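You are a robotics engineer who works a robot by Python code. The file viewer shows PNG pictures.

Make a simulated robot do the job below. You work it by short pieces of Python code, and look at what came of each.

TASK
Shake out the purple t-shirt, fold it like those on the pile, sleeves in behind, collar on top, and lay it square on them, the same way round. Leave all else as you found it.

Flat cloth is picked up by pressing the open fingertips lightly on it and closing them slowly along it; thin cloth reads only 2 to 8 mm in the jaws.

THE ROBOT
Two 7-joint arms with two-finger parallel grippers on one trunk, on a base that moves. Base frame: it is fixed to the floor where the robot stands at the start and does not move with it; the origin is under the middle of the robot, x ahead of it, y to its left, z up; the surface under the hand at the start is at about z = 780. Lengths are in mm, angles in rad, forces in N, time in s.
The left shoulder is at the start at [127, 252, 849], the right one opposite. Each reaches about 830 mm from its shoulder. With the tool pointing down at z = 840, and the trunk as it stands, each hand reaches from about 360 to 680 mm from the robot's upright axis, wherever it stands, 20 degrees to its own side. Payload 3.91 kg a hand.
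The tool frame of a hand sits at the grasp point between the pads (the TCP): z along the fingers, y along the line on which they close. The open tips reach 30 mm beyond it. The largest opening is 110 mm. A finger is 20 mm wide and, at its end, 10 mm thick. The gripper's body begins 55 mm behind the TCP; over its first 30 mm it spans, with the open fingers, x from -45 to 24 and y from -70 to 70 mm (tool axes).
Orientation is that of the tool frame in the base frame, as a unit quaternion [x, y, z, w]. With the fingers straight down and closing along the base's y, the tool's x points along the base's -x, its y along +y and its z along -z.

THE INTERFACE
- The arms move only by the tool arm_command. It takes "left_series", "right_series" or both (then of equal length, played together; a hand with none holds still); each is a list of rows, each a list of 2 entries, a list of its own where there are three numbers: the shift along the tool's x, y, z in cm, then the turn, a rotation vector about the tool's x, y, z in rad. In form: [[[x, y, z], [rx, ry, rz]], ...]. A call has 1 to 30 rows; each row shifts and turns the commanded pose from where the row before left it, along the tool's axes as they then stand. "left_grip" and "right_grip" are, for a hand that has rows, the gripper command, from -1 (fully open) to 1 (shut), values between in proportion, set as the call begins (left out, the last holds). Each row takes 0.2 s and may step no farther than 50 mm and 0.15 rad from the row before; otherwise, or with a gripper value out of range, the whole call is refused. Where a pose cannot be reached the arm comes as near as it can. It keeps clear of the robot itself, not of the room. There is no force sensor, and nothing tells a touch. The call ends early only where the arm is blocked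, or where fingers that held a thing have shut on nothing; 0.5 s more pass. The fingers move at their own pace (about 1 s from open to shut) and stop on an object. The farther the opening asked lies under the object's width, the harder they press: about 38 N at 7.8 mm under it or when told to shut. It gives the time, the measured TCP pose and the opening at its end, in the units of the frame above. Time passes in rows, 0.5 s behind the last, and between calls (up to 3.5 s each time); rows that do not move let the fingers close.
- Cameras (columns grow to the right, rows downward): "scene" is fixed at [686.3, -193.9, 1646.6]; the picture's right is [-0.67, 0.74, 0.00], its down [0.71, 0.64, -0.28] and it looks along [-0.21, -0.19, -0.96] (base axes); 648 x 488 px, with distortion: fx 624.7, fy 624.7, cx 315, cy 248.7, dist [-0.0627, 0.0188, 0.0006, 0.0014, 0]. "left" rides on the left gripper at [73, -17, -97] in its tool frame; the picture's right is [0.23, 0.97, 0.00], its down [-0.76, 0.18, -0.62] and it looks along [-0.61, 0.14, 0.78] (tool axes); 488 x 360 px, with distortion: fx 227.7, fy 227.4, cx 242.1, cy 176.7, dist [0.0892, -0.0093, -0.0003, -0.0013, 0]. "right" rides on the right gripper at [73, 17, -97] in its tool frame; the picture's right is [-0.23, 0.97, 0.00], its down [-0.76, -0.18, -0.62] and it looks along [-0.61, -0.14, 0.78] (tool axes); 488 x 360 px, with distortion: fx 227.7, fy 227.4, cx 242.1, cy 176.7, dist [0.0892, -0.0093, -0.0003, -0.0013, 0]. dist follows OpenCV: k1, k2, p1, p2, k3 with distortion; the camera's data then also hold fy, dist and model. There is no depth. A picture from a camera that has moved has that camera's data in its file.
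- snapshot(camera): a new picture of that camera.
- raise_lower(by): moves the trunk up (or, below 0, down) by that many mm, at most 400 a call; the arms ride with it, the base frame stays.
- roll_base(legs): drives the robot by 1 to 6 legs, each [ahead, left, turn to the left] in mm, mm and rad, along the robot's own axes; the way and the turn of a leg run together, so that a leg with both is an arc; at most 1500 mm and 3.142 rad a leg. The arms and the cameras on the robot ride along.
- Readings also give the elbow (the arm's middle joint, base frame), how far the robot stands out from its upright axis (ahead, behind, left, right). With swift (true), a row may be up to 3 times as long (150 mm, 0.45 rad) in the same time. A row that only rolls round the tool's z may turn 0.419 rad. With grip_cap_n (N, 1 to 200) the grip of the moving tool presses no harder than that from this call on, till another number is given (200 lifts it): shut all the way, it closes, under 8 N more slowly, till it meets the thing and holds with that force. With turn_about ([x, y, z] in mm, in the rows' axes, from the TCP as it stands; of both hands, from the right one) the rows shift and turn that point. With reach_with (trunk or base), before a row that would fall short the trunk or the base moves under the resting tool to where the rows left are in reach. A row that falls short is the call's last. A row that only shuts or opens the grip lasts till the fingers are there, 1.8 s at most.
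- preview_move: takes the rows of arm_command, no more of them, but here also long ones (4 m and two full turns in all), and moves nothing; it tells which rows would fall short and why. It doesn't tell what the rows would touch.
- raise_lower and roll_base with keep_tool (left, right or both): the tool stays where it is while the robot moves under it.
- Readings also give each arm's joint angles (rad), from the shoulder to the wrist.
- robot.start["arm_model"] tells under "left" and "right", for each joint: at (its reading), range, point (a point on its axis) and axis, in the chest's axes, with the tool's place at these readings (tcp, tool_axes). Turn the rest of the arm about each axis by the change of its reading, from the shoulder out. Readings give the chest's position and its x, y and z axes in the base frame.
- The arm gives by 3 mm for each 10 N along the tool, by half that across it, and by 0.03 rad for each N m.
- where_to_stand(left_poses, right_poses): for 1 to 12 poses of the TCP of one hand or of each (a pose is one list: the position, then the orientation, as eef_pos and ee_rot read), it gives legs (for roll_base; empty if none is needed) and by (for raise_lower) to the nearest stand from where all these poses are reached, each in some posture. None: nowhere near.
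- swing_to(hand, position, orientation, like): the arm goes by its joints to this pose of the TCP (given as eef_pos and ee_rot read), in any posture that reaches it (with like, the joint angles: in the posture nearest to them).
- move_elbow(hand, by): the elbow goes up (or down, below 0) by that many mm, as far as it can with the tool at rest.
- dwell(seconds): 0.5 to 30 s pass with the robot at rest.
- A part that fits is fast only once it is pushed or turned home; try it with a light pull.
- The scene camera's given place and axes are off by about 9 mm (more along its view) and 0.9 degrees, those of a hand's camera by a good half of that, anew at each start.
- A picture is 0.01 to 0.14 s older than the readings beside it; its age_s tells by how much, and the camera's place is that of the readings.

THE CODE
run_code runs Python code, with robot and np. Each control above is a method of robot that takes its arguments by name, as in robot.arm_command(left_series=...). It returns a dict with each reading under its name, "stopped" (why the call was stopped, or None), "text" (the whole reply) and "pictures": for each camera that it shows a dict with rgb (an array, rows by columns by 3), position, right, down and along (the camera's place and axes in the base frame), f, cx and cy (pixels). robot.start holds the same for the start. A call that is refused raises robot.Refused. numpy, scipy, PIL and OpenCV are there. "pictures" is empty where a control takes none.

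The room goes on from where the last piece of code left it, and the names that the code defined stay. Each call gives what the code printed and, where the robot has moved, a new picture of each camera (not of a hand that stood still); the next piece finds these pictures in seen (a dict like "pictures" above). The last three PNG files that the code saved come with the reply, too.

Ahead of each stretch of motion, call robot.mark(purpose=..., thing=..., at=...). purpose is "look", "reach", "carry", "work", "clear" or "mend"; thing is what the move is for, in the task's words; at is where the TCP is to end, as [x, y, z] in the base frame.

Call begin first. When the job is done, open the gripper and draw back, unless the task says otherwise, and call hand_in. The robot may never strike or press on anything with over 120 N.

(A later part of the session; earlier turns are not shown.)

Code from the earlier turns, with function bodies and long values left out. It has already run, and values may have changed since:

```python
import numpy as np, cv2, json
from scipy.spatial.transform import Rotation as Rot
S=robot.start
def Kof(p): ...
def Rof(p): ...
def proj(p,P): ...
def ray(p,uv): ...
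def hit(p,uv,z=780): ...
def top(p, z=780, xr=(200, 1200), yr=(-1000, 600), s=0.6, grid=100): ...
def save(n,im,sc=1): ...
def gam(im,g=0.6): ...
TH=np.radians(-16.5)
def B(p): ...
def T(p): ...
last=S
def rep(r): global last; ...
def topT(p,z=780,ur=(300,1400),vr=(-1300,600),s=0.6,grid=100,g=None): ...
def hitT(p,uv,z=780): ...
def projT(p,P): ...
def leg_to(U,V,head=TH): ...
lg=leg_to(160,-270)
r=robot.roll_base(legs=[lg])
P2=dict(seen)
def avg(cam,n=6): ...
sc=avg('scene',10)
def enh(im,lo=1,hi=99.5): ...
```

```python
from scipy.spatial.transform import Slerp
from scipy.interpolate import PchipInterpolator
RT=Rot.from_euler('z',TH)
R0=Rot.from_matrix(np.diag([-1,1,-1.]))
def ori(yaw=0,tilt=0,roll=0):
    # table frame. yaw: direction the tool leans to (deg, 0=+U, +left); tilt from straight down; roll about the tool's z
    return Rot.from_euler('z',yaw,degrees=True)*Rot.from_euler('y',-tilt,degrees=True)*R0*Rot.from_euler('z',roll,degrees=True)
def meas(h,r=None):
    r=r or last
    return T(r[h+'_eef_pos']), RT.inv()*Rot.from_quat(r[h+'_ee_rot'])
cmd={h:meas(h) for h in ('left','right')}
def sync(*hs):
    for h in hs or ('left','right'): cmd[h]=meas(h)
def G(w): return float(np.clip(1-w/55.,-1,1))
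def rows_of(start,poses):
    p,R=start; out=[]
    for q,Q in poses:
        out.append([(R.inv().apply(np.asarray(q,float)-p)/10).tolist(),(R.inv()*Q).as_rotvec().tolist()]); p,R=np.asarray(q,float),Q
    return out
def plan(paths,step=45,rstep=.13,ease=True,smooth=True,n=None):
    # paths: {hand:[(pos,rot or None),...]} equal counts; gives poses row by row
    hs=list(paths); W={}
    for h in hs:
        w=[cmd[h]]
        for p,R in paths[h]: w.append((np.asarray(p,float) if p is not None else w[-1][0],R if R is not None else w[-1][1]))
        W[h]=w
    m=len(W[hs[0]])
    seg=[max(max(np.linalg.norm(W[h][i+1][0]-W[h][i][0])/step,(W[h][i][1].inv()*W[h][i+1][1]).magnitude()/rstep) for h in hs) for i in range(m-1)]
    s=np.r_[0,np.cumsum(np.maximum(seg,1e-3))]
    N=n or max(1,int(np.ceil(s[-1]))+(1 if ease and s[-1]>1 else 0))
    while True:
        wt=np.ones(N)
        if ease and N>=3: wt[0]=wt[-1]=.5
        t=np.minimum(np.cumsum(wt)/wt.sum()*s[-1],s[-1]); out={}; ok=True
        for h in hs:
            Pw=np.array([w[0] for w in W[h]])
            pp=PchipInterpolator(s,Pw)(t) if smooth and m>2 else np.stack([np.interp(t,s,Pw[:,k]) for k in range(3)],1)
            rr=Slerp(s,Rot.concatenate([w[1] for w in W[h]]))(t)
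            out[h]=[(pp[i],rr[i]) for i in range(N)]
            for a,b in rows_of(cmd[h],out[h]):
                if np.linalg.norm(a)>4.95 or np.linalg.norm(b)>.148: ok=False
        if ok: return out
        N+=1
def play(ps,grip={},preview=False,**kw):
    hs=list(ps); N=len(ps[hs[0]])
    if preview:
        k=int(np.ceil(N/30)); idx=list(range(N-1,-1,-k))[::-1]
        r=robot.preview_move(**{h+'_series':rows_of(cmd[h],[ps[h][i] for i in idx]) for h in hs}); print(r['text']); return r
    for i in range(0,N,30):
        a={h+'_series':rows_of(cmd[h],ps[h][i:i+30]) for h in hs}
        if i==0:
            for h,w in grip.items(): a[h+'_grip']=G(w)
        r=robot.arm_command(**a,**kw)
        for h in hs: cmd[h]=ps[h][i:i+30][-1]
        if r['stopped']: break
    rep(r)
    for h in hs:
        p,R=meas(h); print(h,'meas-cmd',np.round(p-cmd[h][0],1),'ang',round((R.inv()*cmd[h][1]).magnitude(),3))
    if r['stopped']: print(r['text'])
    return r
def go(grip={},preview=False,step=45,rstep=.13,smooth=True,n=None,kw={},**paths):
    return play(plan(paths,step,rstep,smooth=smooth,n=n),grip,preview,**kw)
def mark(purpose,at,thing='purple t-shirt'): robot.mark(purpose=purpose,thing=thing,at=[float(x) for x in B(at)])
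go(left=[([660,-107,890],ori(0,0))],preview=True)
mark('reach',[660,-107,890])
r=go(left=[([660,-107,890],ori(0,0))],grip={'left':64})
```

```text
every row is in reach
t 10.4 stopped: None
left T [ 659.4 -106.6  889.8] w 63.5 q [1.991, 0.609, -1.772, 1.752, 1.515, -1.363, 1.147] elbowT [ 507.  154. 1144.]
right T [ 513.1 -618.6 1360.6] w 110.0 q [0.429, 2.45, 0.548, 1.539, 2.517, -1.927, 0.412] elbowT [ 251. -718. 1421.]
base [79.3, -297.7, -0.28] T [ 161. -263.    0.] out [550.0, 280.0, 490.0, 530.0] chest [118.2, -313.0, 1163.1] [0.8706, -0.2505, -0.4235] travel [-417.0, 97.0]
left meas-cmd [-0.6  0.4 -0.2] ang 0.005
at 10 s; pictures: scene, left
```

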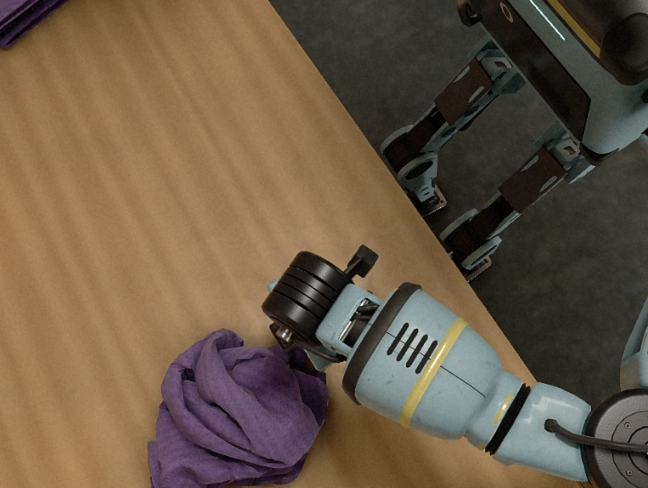

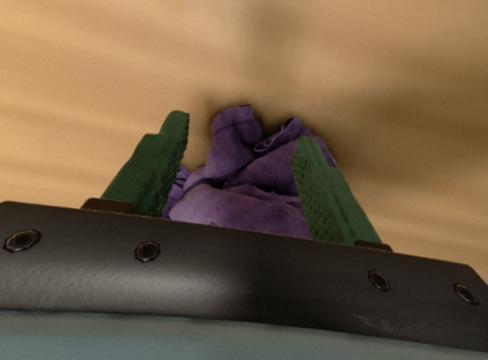

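```python
L=avg('left'); 
save('a.png',gam(L['rgb'][70:240,150:360],.6),5)
save('b.png',topT(L,z=795,ur=(600,820),vr=(-220,20),s=4,grid=20,g=.6))
def tri(obs):
    A=np.zeros((3,3)); b=np.zeros(3)
    for p,uv in obs:
        d=ray(p,uv)[0]; M=np.eye(3)-np.outer(d,d); A+=M; b+=M@p['position']
    X=np.linalg.solve(A,b)
    return T(X),[np.round(proj(p,X)-uv,1) for p,uv in obs]
p,R=meas('left')
for s in (-1,1):
    for x in (-10,10): print(s,x,projT(L,p+R.apply([x,s*31.75,30])))
```

```text
-1 -10 [190.25755289 147.70957046]
-1 10 [193.10130012 119.23969627]
1 -10 [283.29485854 165.79070669]
1 10 [294.05005554 140.75828211]
at 10 s; pictures: a.png, b.png
```

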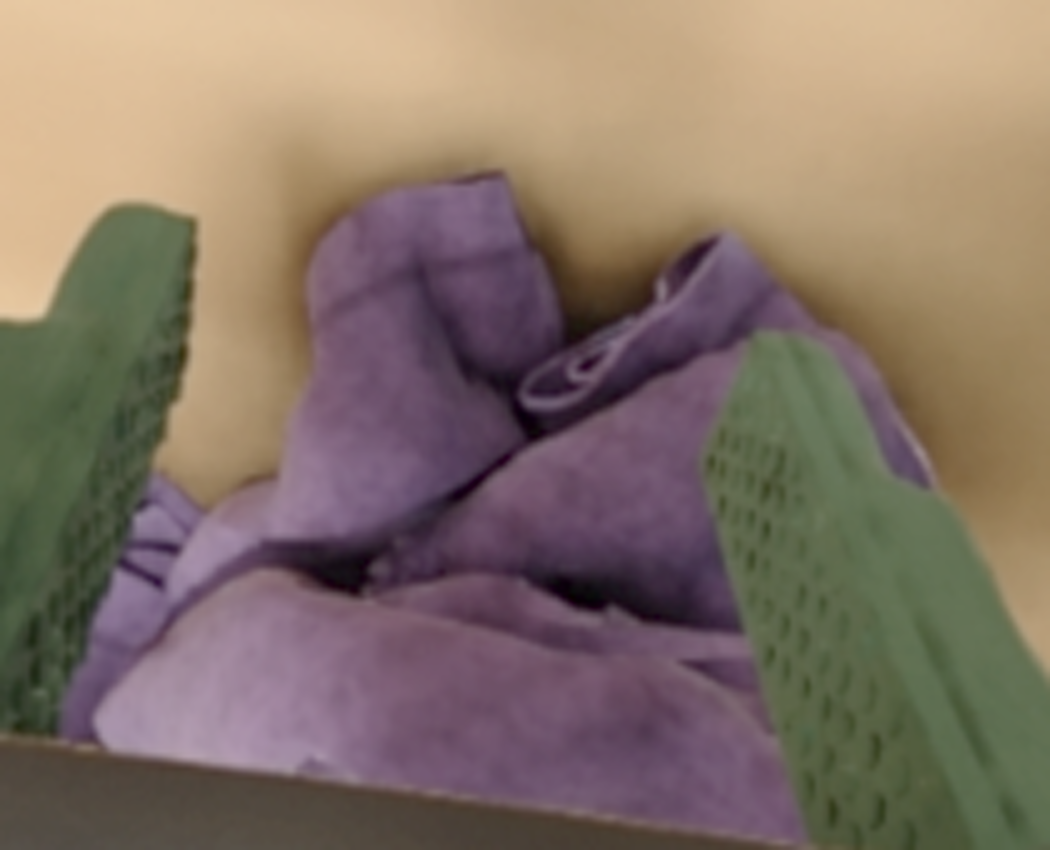

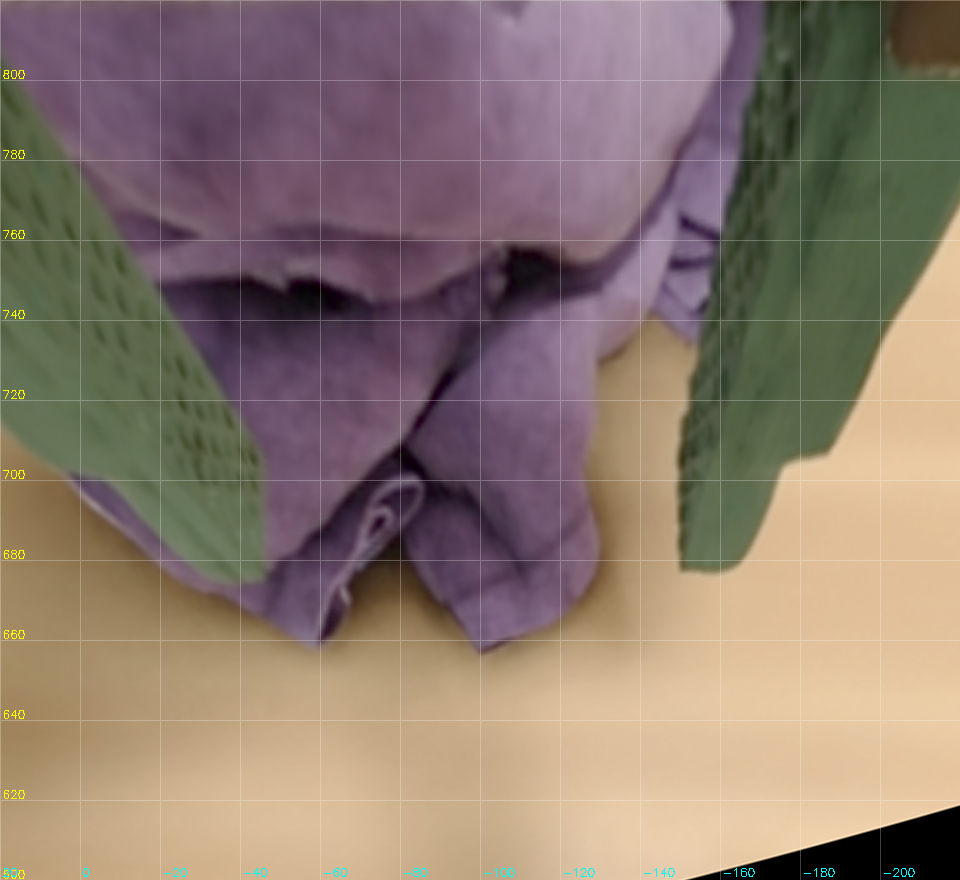

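```python
print(tri([(sc,[311.5,347]),(L,[250.3,104.7])]))
print(tri([(P2['left'],projT(P2['left'],[652,-105,800])),(L,[250.3,104.7])]))
mark('reach',[675,-110,812])
r=go(left=[([673,-110,850],ori(0,0,22)),([675,-110,813],ori(0,0,22))],grip={'left':54},step=25)
print(meas('left')[1].apply([0,1,0]))
```

```text
(array([659.47563654, -94.98308926, 783.75511065]), [array([-2.4, -1.4]), array([ 4.1, -1.3])])
(array([ 655.56089345, -101.23945973,  793.61708956]), [array([0.4, 1.1]), array([-1.3, -3. ])])
t 11.9 stopped: None
left T [ 674.6 -110.1  816.6] w 53.6 q [1.873, 0.534, -1.833, 1.597, 1.433, -1.25, 0.71] elbowT [ 515.  133. 1108.]
right T [ 512.3 -618.6 1360.4] w 110.0 q [0.428, 2.449, 0.546, 1.543, 2.515, -1.925, 0.414] elbowT [ 251. -718. 1421.]
base [79.3, -297.6, -0.28] T [ 161. -263.    0.] out [560.0, 280.0, 470.0, 530.0] chest [117.0, -312.6, 1163.8] [0.8715, -0.2507, -0.4214] travel [-417.0, 97.0]
left meas-cmd [-0.4 -0.1  3.6] ang 0.009
[0.37518308 0.92690828 0.0088715 ]
at 12 s; pictures: scene, left
```

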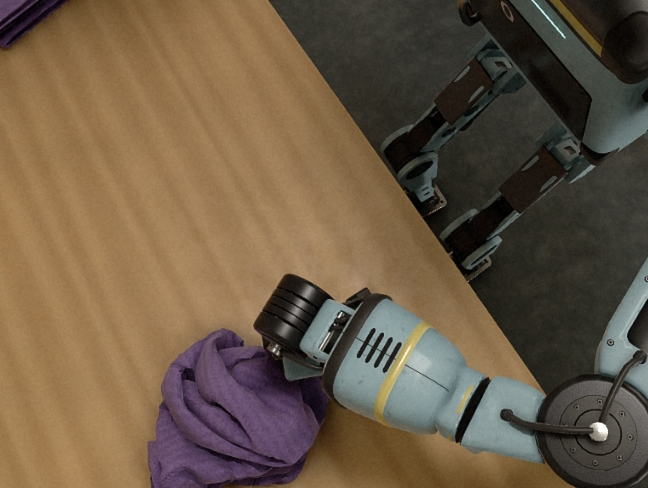

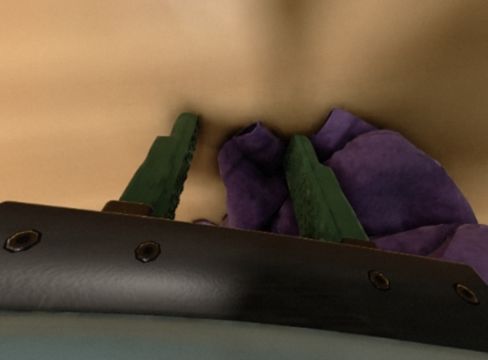

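```python
L=avg('left'); 
save('a.png',gam(L['rgb'][80:250,160:400],.5),4.5)
```

```text
at 12 s; pictures: a.png
```

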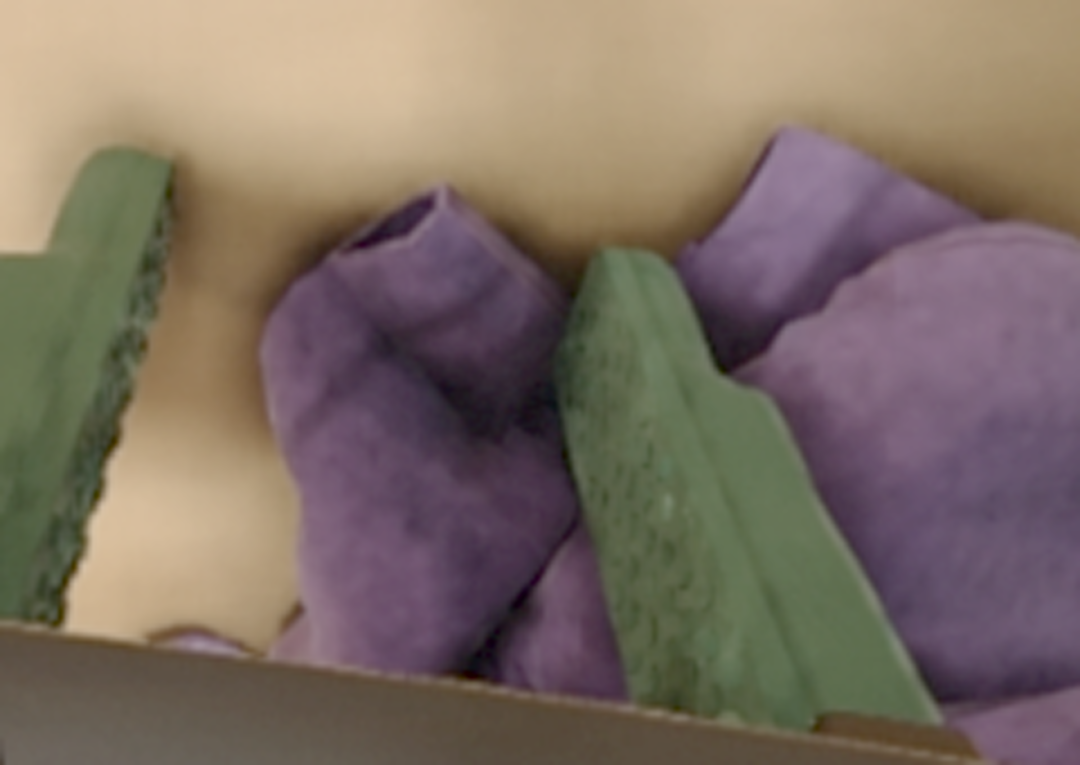

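```python
mark('mend',[673,-110,816])
r=go(left=[([671,-111,826],ori(0,0,10)),([670,-111,824],ori(0,0,-12)),([673,-110,815],ori(0,0,-18))],step=20)
save('a.png',gam(r['pictures']['left']['rgb'][80:250,160:400],.5),4) if r['pictures'] else None
```

```text
t 13.7 stopped: None
left T [ 673.1 -110.   815.6] w 53.6 q [1.85, 0.548, -1.798, 1.609, 1.419, -1.265, 1.407] elbowT [ 511.  136. 1101.]
right T [ 513.2 -618.6 1360.3] w 110.0 q [0.429, 2.45, 0.548, 1.541, 2.515, -1.927, 0.412] elbowT [ 251. -718. 1421.]
base [79.3, -297.7, -0.28] T [ 161. -263.    0.] out [560.0, 280.0, 480.0, 530.0] chest [118.2, -312.9, 1163.0] [0.8706, -0.2505, -0.4234] travel [-417.0, 97.0]
left meas-cmd [0.1 0.  0.6] ang 0.006
at 14 s; pictures: scene, left
```

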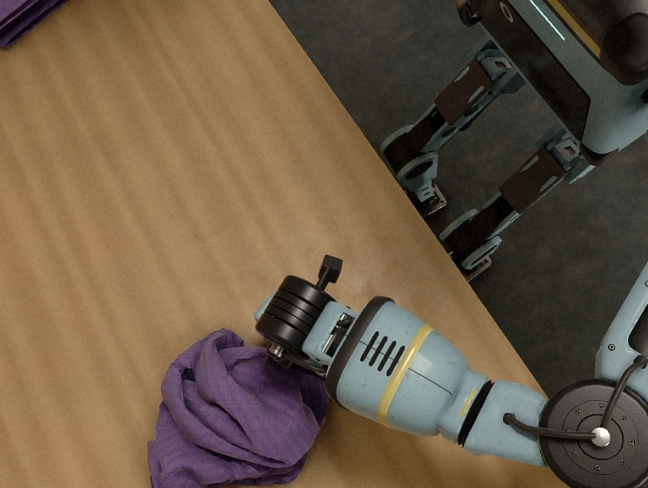

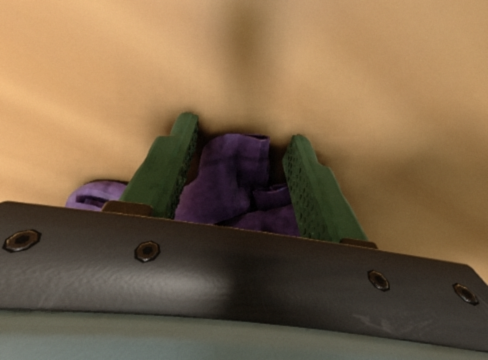

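```python
def grip(n=1,kw={},**ws):
    return play({h:[cmd[h]]*n for h in ws},grip=ws,**kw)
mark('reach',[673,-110,815])
r=grip(left=0)
```

```text
t 15.1 stopped: None
left T [ 672.4 -110.   814.9] w 4.7 q [1.848, 0.548, -1.798, 1.611, 1.415, -1.265, 1.408] elbowT [ 511.  137. 1100.]
right T [ 513.2 -618.6 1360.2] w 110.0 q [0.428, 2.45, 0.548, 1.541, 2.515, -1.927, 0.412] elbowT [ 251. -718. 1421.]
base [79.3, -297.7, -0.28] T [ 161. -263.    0.] out [560.0, 280.0, 480.0, 530.0] chest [118.1, -312.9, 1163.0] [0.8706, -0.2505, -0.4234] travel [-417.0, 97.0]
left meas-cmd [-0.6 -0.  -0.1] ang 0.006
at 15 s; pictures: scene, left
```

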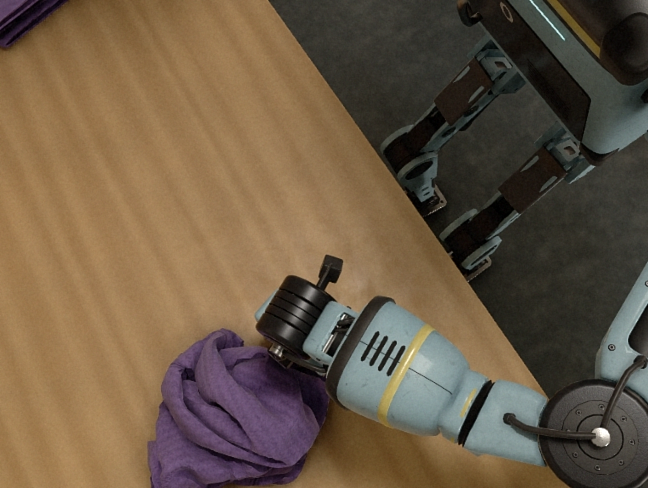

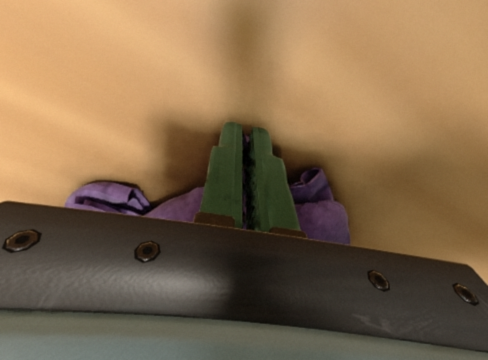

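```python
mark('work',[600,-230,1130])
r=go(left=[([655,-125,900],ori(0,0,-10)),([600,-230,1130],ori(-10,15,0))],step=40)
```

```text
t 17.6 stopped: None
left T [ 599.7 -230.5 1131. ] w 4.7 q [2.377, 0.375, -1.484, 1.894, 1.712, -1.611, 1.354] elbowT [ 515.   82. 1273.]
right T [ 513.5 -618.6 1359.9] w 110.0 q [0.428, 2.45, 0.546, 1.543, 2.515, -1.925, 0.412] elbowT [ 251. -718. 1421.]
base [79.3, -297.7, -0.28] T [ 161. -263.    0.] out [470.0, 280.0, 410.0, 530.0] chest [118.3, -312.9, 1163.4] [0.8708, -0.2505, -0.423] travel [-417.0, 97.0]
left meas-cmd [-0.3 -0.5  1. ] ang 0.003
at 18 s; pictures: scene, left
```

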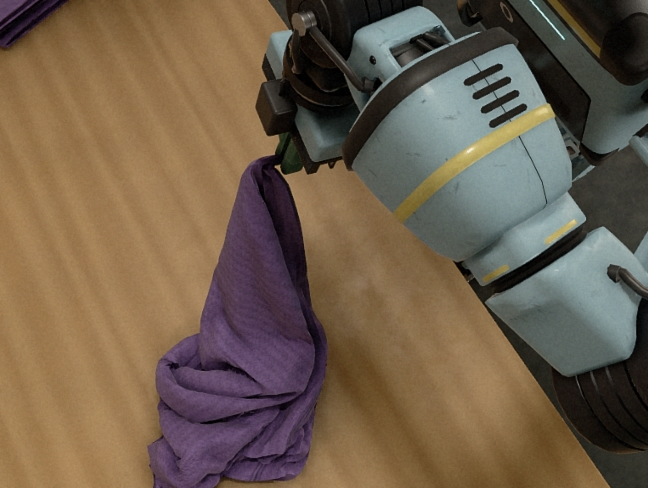

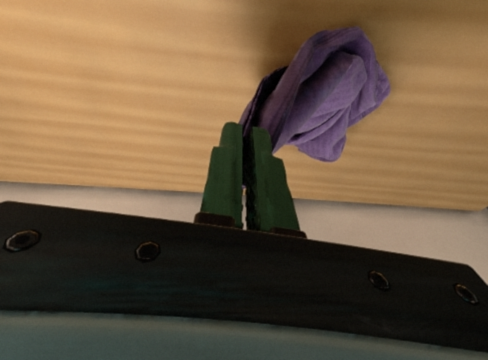

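```python
L=avg('left'); Rr=avg('right'); sc=avg('scene')
save('a.png',gam(L['rgb'][10:190,200:420],.55),5)
save('b.png',gam(Rr['rgb'],.7),2)
save('c.png',gam(sc['rgb'][130:488,120:360],.6),3)
```

```text
at 19 s; pictures: a.png, b.png, c.png
```

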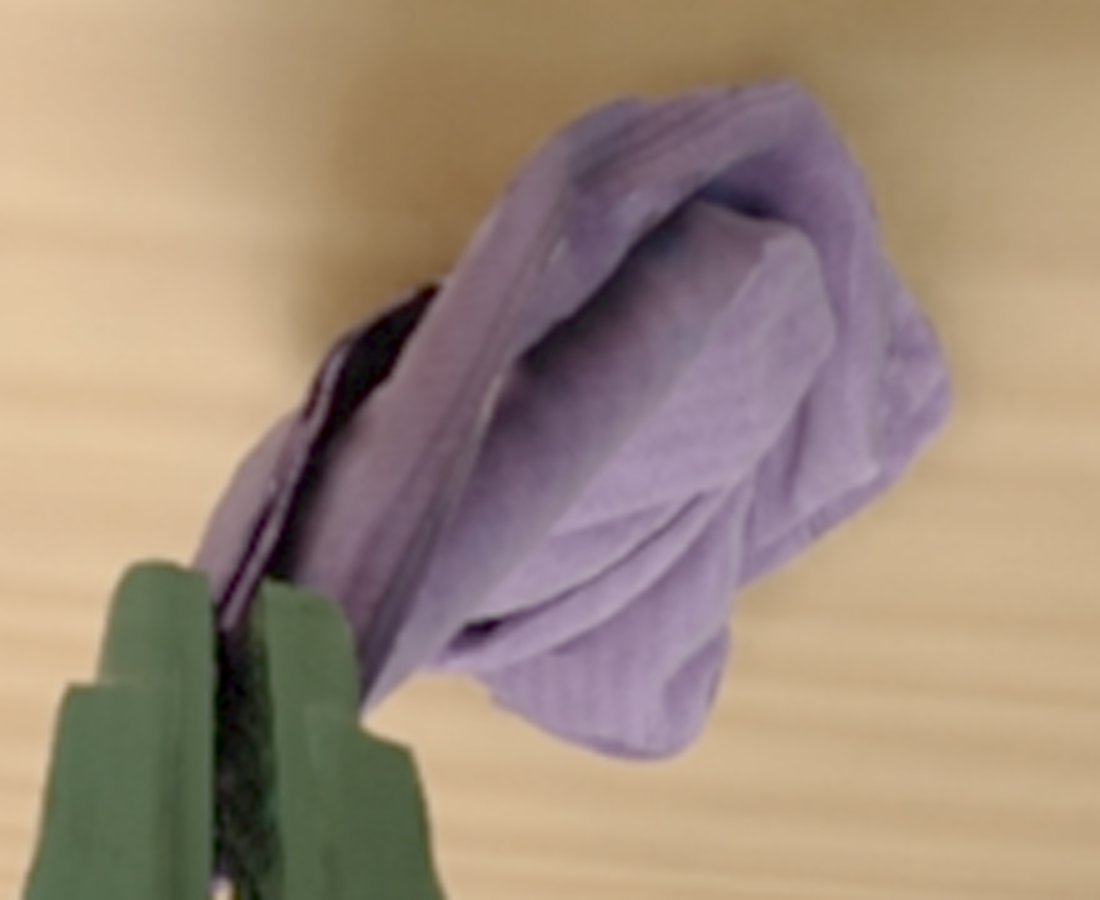

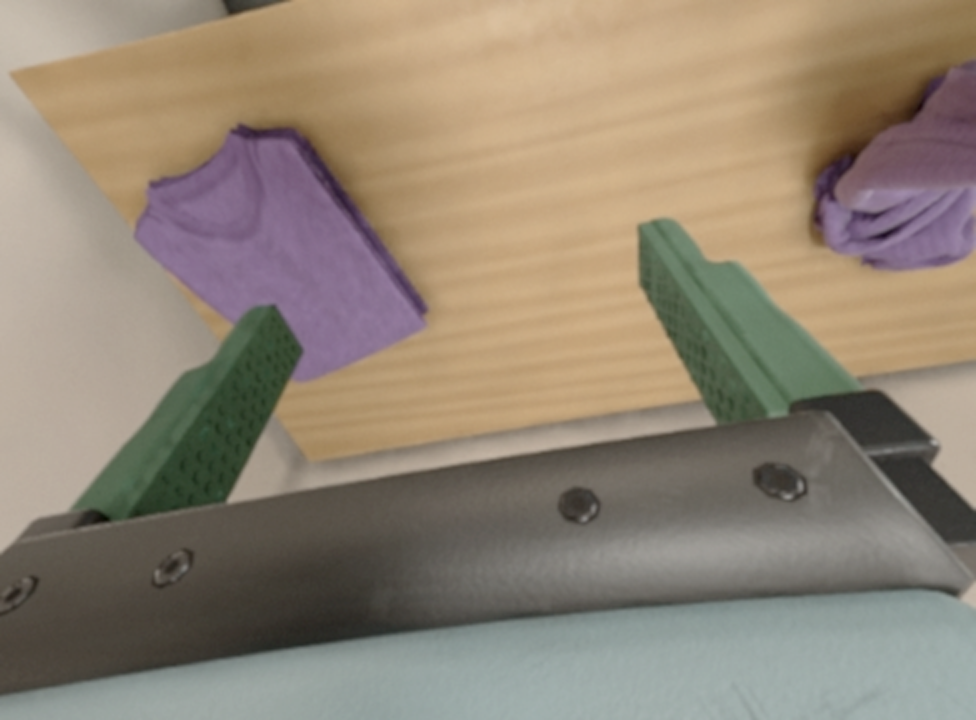

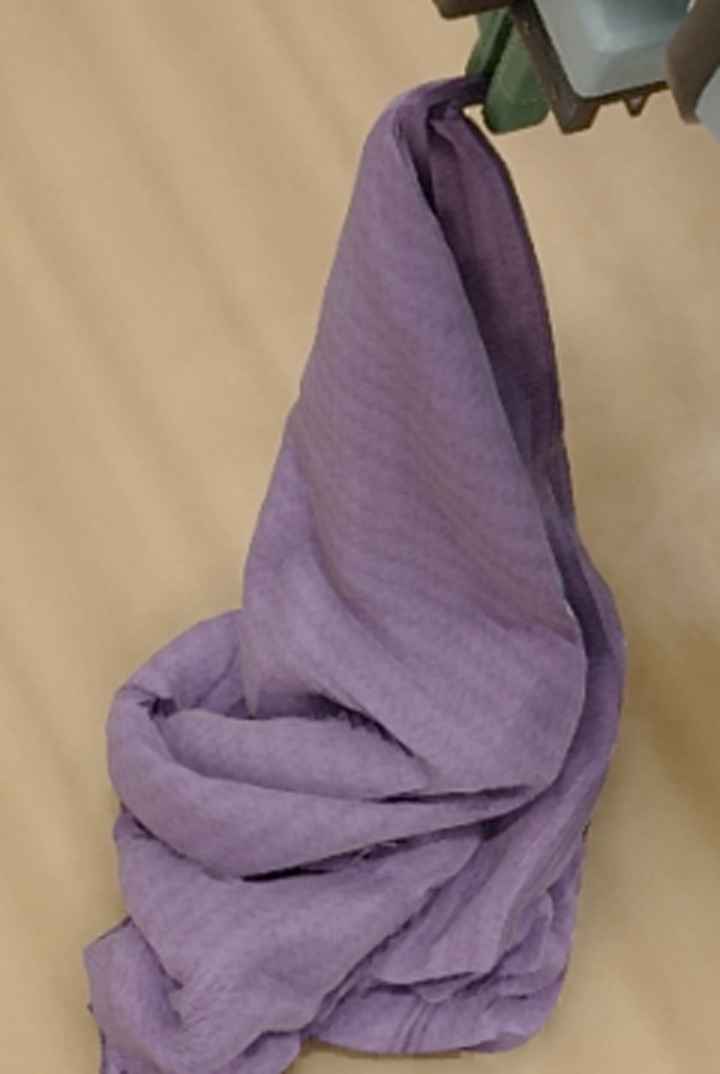

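```python
pth=dict(left=[([640,-230,1400],ori(-20,50,0)),([650,-235,1640],ori(-25,80,0))],
 right=[([520,-590,1280],ori(20,35,0)),([520,-520,1170],ori(55,65,0))])
go(preview=True,**pth)
```

```text
every row is in reach
at 19 s; pictures: scene
```

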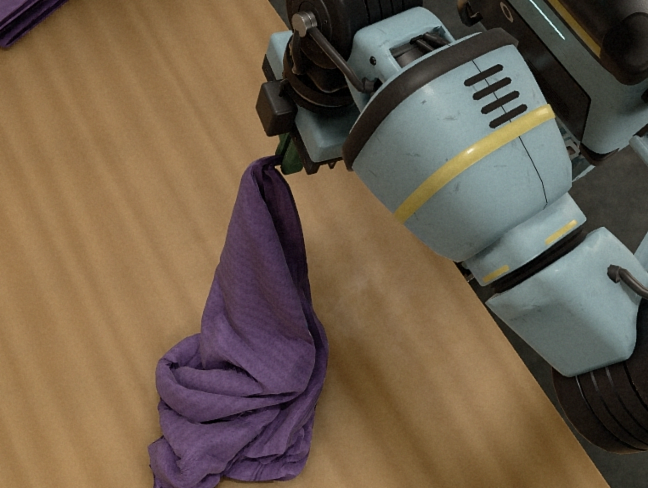

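```python
mark('work',[650,-235,1640])
r=go(step=40,**pth)
```

```text
t 22.3 stopped: None
left T [ 650.  -235.2 1641. ] w 4.7 q [2.84, 0.113, -0.923, 0.93, 1.162, -1.396, 0.503] elbowT [ 428.    0. 1414.]
right T [ 520.3 -519.  1170.3] w 110.0 q [0.637, 1.122, 0.476, 2.492, 1.84, -1.196, 0.017] elbowT [ 277. -823. 1032.]
base [79.4, -297.7, -0.28] T [ 161. -263.    0.] out [530.0, 280.0, 350.0, 640.0] chest [118.1, -313.0, 1163.8] [0.8711, -0.2507, -0.4222] travel [-417.0, 97.0]
left meas-cmd [-0.  -0.2  1. ] ang 0.005
right meas-cmd [0.3 1.  0.3] ang 0.003
at 22 s; pictures: scene, right, left
```

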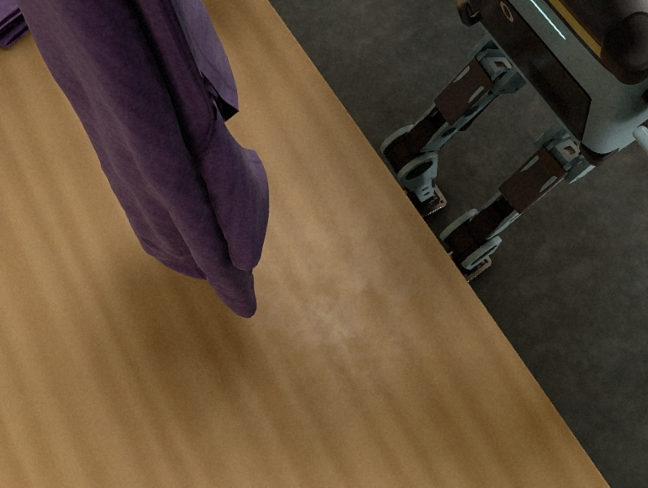

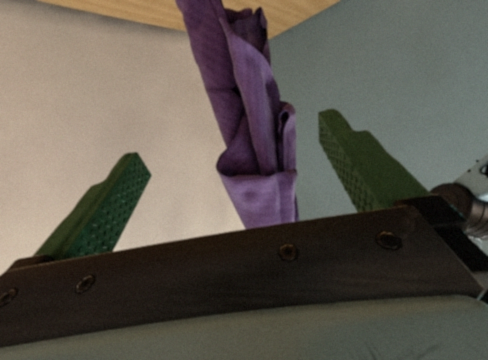

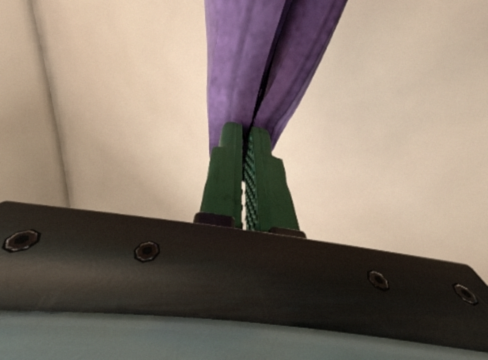

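```python
Rr=avg('right'); sc=avg('scene')
save('a.png',gam(Rr['rgb'][0:240,150:340],.55)[::-1,::-1].copy(),4.5)
save('c.png',gam(sc['rgb'][0:330,20:300],.5),3.3)
print(T(Rr['position']))
```

```text
[ 436.98113472 -606.2564539  1145.        ]
at 25 s; pictures: a.png, c.png
```

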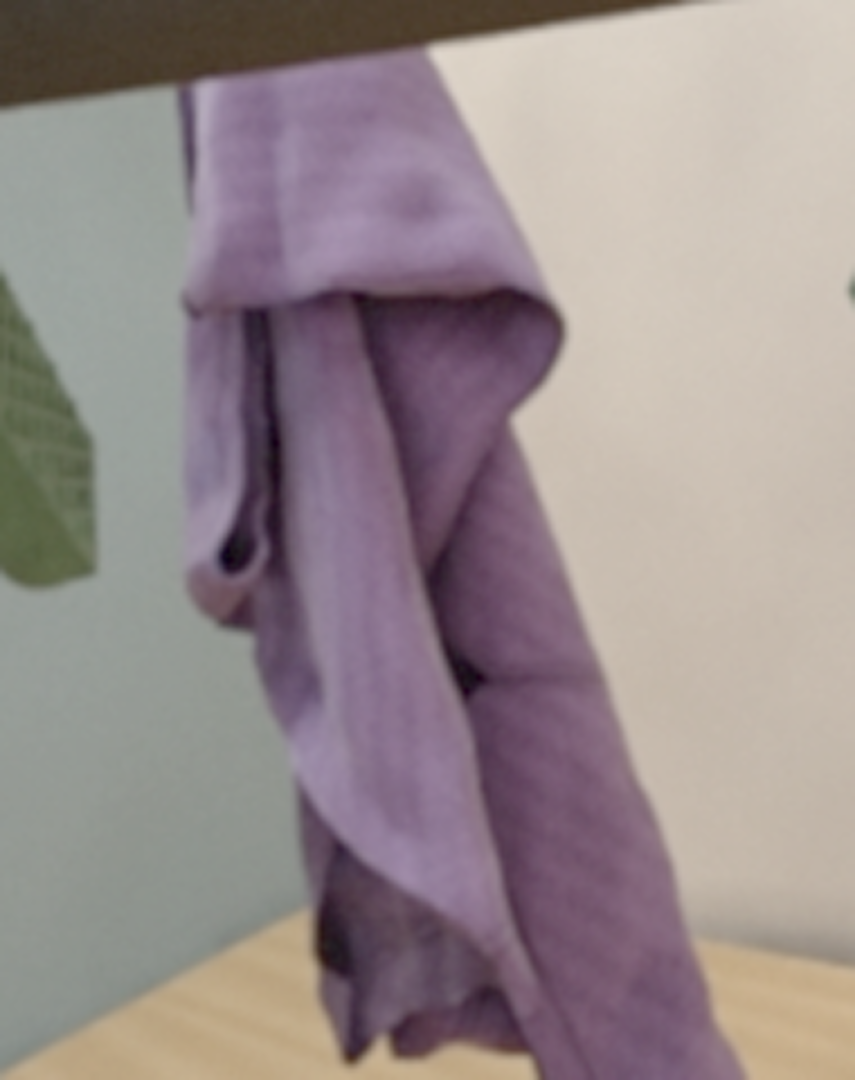

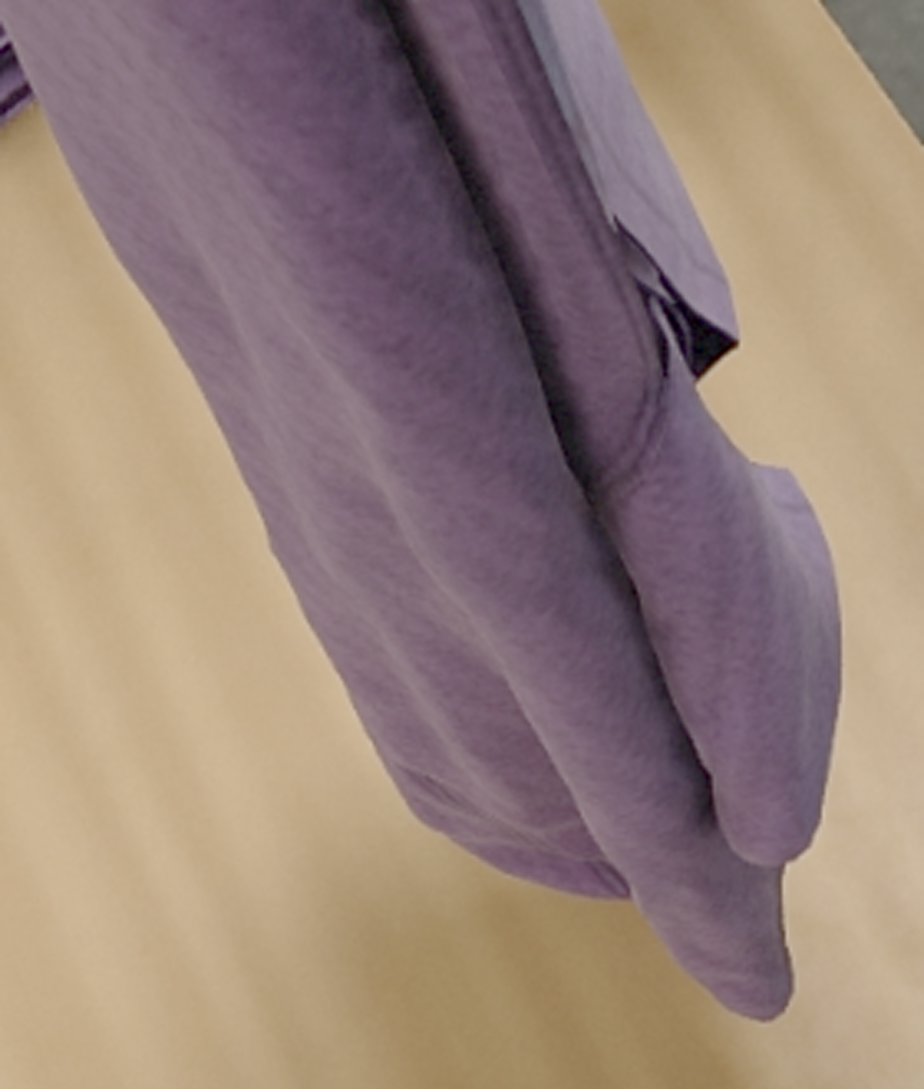

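```python
Rr2=avg('right',4); sc2=avg('scene',4)
print(np.abs(Rr2['rgb'].astype(int)-Rr['rgb']).max(),np.abs(sc2['rgb'].astype(int)-sc['rgb']).max())
save('a.png',gam(Rr2['rgb'][110:230,200:320],.55),8)
save('c.png',gam(sc2['rgb'][30:160,170:290],.5),7)
print(tri([(Rr,[298.2,172.2]),(sc,[243.6,104])]))
```

```text
10 7
(array([ 648.96970049, -212.48859265, 1256.6793091 ]), [array([ 5.1, -1.5]), array([-14.3,  -0.9])])
at 25 s; pictures: a.png, c.png
```

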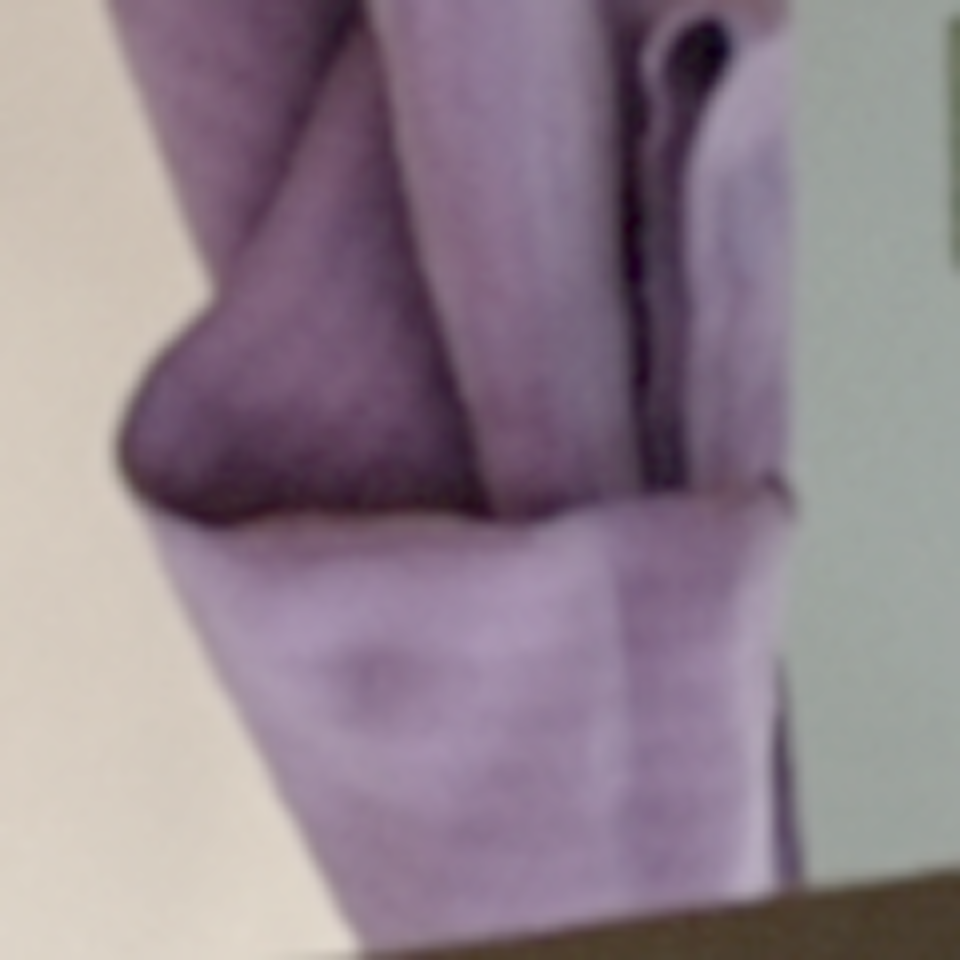

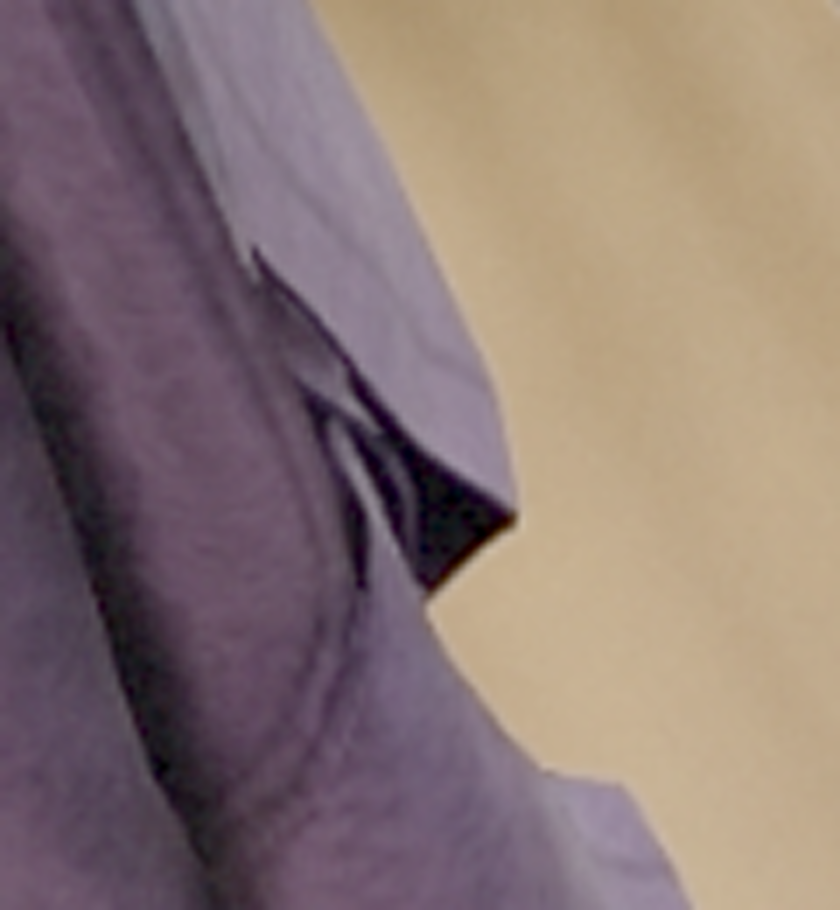

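```python
def epi(p,uv,q,ds,crop,scale,g=.55,im=None):
    x0,y0,x1,y1=crop
    if im is None: im=cv2.resize(gam(q['rgb'][y0:y1,x0:x1],g),None,fx=scale,fy=scale,interpolation=cv2.INTER_CUBIC)
    d=ray(p,uv)[0]
    for s in ds:
        X=p['position']+d*s; u=(proj(q,X)+.5-[x0,y0])*scale
        cv2.circle(im,(int(u[0]),int(u[1])),3,(255,255,0),-1); cv2.putText(im,str(np.round(T(X)).astype(int).tolist()),(int(u[0])+5,int(u[1])),0,.4,(0,255,0),1)
    return im
im=epi(sc,[243.6,104],Rr,range(360,600,30),(150,0,400,240),4); save('a.png',im)
im=epi(Rr,[298.2,172.2],sc,range(380,500,15),(60,0,380,330),3)
im=epi(Rr,[289,112],sc,range(380,500,15),(60,0,380,330),3,im=im); save('b.png',im)
```

```text
at 25 s; pictures: a.png, b.png
```

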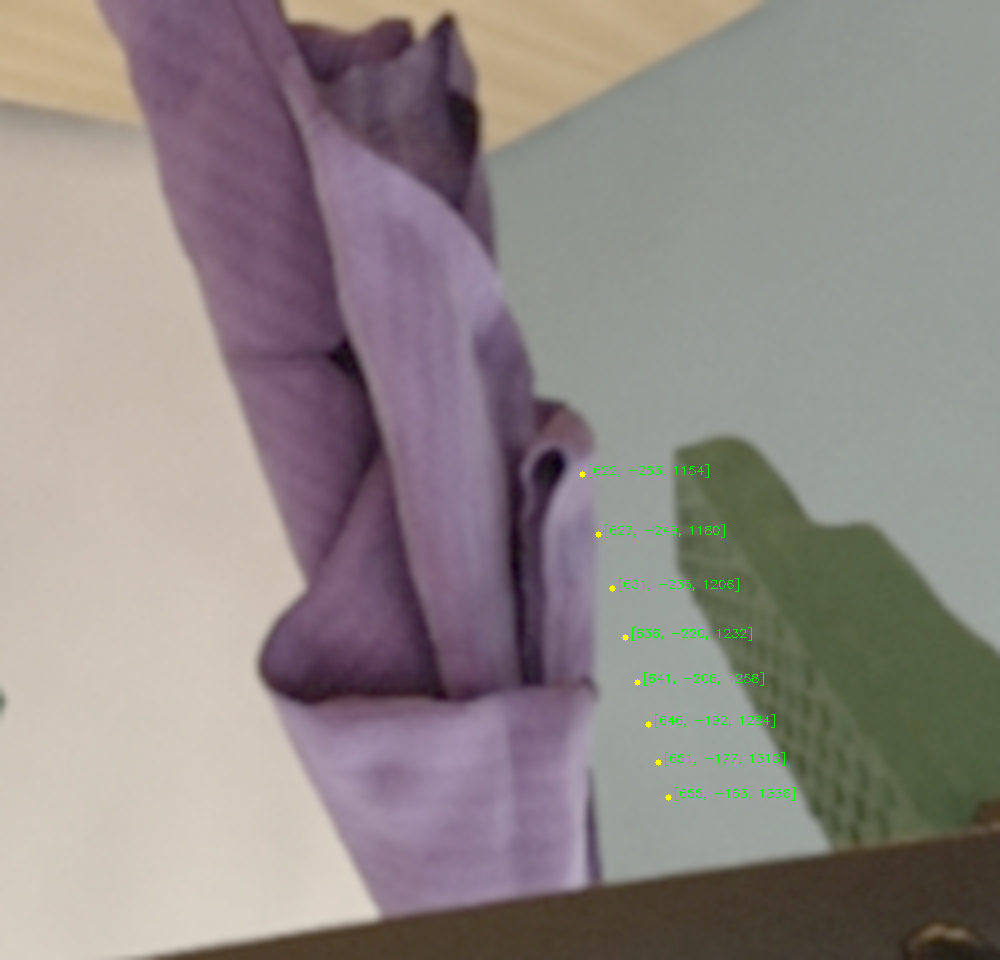

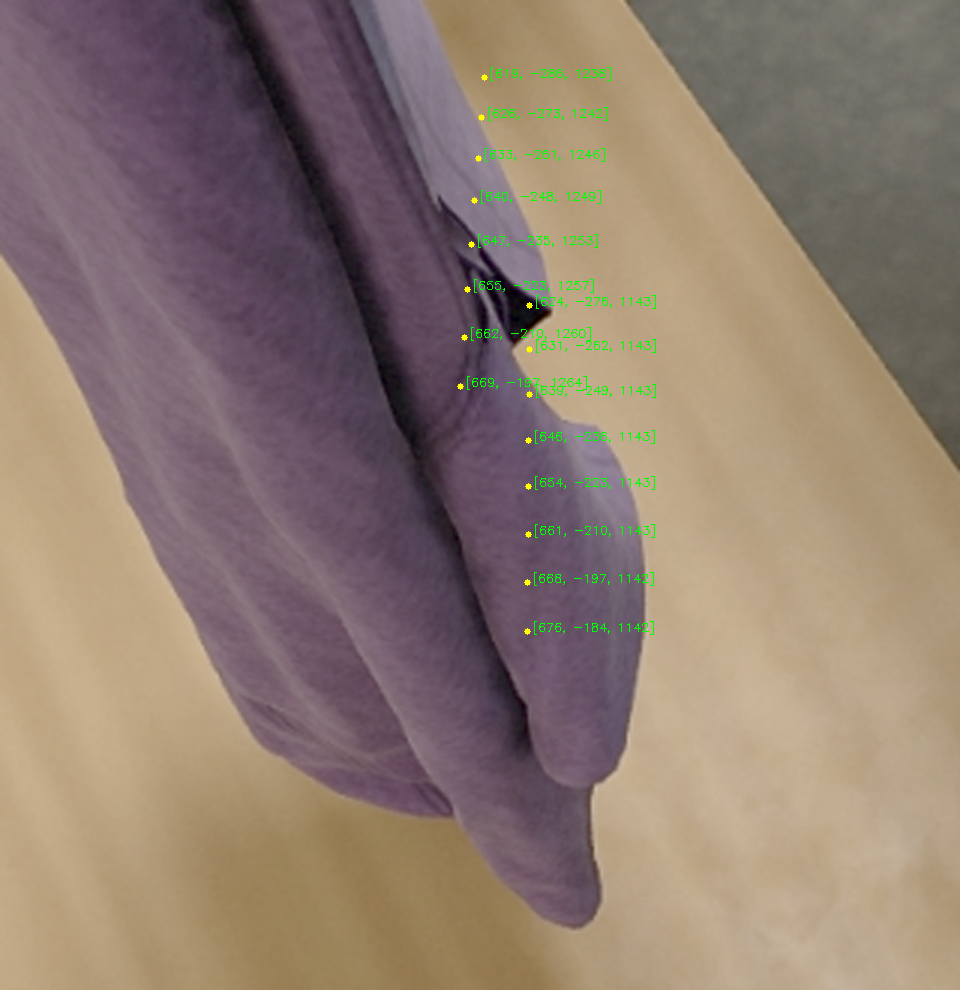

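```python
from scipy.optimize import least_squares
AM=S['arm_model']
def chestT(r=None):
    r=r or last
    return T(r['chest position']), T(np.array(r['chest axes'])).T   # columns = axes
def fk(h,q,ch=None):
    m=AM[h]; R=np.eye(3); t=np.zeros(3); pts=[]
    for i in range(7):
        a=np.array(m['axis'][i]); p=np.array(m['point'][i]); pts.append(R@p+t)
        Ri=Rot.from_rotvec(a/np.linalg.norm(a)*(q[i]-m['at'][i])).as_matrix()
        t=R@(p-Ri@p)+t; R=R@Ri
    c,C=ch or chestT()
    return C@(R@np.array(m['tcp'])+t)+c, Rot.from_matrix(C@R@np.array(m['tool_axes']).T), np.array(pts)@C.T+c
def ik(h,p,R,q0=None,ch=None,w=2.):
    q0=np.array(last[h+'_joint angles'] if q0 is None else q0,float); lo,hi=np.array(AM[h]['range']).T
    ch=ch or chestT()
    def f(q):
        a,A,_=fk(h,q,ch); return np.r_[a-p,(A*R.inv()).as_rotvec()*300,w*(q-q0)]
    s=least_squares(f,np.clip(q0,lo+.03,hi-.03),bounds=(lo+.02,hi-.02))
    return s.x,np.linalg.norm(s.fun[:3]),np.linalg.norm(s.fun[3:6])/300
for h in ('left','right'):
    a,A,pts=fk(h,last[h+'_joint angles']); print(a-meas(h)[0],(A*meas(h)[1].inv()).magnitude(),np.round(pts[[1,3,5]]))
for z in (950,900,850): print(hitT(sc,[252,317],z))
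for pos in ([640,-235,1560],[600,-200,1560],[600,-150,1540]):
  for yaw,tilt in ((20,60),(45,45),(60,30),(75,15),(75,0),(75,-20),(75,-45),(90,-45)):
    q,e,ea=ik('left',np.array(pos),ori(yaw,tilt),q0=[2.8,.2,-1,1,1.5,-1.6,1.5]); print(pos,yaw,tilt,np.round(q,2),round(e,1),round(ea,2))
```

```text
[0.59216895 0.5941274  0.34440559] 0.0013693928835836827 [[ 2.180e+02 -1.400e+01  1.155e+03]
 [ 4.290e+02  1.000e+00  1.414e+03]
 [ 4.810e+02 -1.560e+02  1.675e+03]]
[ 0.33888609 -0.14417761 -0.32237141] 0.0013896812258127088 [[ 222. -518. 1155.]
 [ 277. -824. 1031.]
 [ 421. -660. 1250.]]
[ 708.19671151 -135.91018651  950.        ]
[ 707.8441528  -146.31176352  900.        ]
[ 707.4915941  -156.71334054  850.        ]
[640, -235, 1560] 20 60 [ 2.95 -0.21 -1.09  0.58  0.87 -1.96  0.84] 0.1 0.0
[640, -235, 1560] 45 45 [ 2.95 -0.38 -1.05  0.18  0.7  -1.99  0.93] 52.4 0.18
[640, -235, 1560] 60 30 [ 2.95 -0.38 -2.03  0.08  1.81 -1.99  1.19] 95.5 0.3
[640, -235, 1560] 75 15 [ 2.95 -0.1  -1.71  0.52  1.99 -1.99  1.9 ] 115.0 0.37
[640, -235, 1560] 75 0 [ 2.95 -0.01 -1.61  0.58  2.22 -1.99  2.11] 102.4 0.31
[640, -235, 1560] 75 -20 [ 2.95  0.01 -1.64  0.45  2.53 -1.99  2.21] 81.5 0.21
[640, -235, 1560] 75 -45 [ 2.89 -0.02 -1.62  0.2   2.82 -1.99  2.27] 53.2 0.1
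[640, -235, 1560] 90 -45 [ 2.85 -0.06 -0.72  0.19  1.81 -1.97  2.48] 35.3 0.07
[600, -200, 1560] 20 60 [ 2.95  0.03 -1.21  0.98  1.09 -1.99  1.  ] 20.3 0.06
[600, -200, 1560] 45 45 [ 2.95 -0.38 -0.41  0.14  0.   -1.99  0.81] 66.2 0.17
[600, -200, 1560] 60 30 [ 2.95 -0.38 -2.55  0.05  2.26 -1.99  1.12] 111.8 0.29
[600, -200, 1560] 75 15 [ 2.95  0.08 -1.58  0.81  2.01 -1.99  2.09] 117.8 0.38
[600, -200, 1560] 75 0 [ 2.95  0.14 -1.52  0.8   2.23 -1.99  2.24] 98.1 0.31
[600, -200, 1560] 75 -20 [ 2.95  0.15 -1.51  0.64  2.49 -1.99  2.32] 69.0 0.2
[600, -200, 1560] 75 -45 [ 2.93  0.09 -1.61  0.36  2.84 -1.99  2.33] 32.0 0.07
[600, -200, 1560] 90 -45 [ 2.95  0.04 -1.43  0.25  2.55 -1.99  2.48] 15.0 0.03
[600, -150, 1540] 20 60 [ 2.95  0.22 -1.28  1.23  1.22 -1.99  1.09] 15.2 0.05
[600, -150, 1540] 45 45 [ 2.95 -0.38  0.62  0.13 -1.09 -1.99  0.68] 62.2 0.1
[600, -150, 1540] 60 30 [ 2.95 -0.31 -2.55  0.05  2.22 -1.99  1.05] 95.8 0.27
[600, -150, 1540] 75 15 [ 2.95  0.19 -1.63  0.91  2.02 -1.99  2.06] 109.4 0.34
[600, -150, 1540] 75 0 [ 2.95  0.25 -1.57  0.9   2.25 -1.99  2.2 ] 89.2 0.28
[600, -150, 1540] 75 -20 [ 2.95  0.26 -1.57  0.76  2.51 -1.99  2.28] 60.0 0.18
[600, -150, 1540] 75 -45 [ 2.92  0.24 -1.63  0.51  2.84 -1.99  2.3 ] 22.7 0.06
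[600, -150, 1540] 90 -45 [ 2.95  0.18 -1.59  0.39  2.69 -1.99  2.45] 3.5 0.01
at 25 s; pictures: none, as the robot has not moved
```

```python
def draw(q,pts,crop=None,scale=2,g=.6,lab=None,im=None):
    H,W=q['rgb'].shape[:2]; x0,y0,x1,y1=crop or (0,0,W,H)
    if im is None: im=cv2.resize(gam(q['rgb'][y0:y1,x0:x1],g),None,fx=scale,fy=scale,interpolation=cv2.INTER_CUBIC)
    for i,X in enumerate(pts):
        u=(projT(q,np.array(X,float))+.5-[x0,y0])*scale
        if abs(u).max()>5000: continue
        cv2.circle(im,(int(u[0]),int(u[1])),3,(255,255,0),-1); cv2.putText(im,str(lab[i] if lab else int(X[2])),(int(u[0])+5,int(u[1])),0,.45,(0,255,0),1)
    return im
p,R=meas('left'); tip=p+R.apply([0,0,30]); print(tip)
pts=[[tip[0],tip[1],z] for z in range(800,1600,50)]
save('a.png',draw(sc,pts)); save('b.png',draw(Rr,pts,(100,0,400,260),4))
```

```text
[ 676.75708466 -247.57717801 1635.66354879]
at 25 s; pictures: a.png, b.png
```

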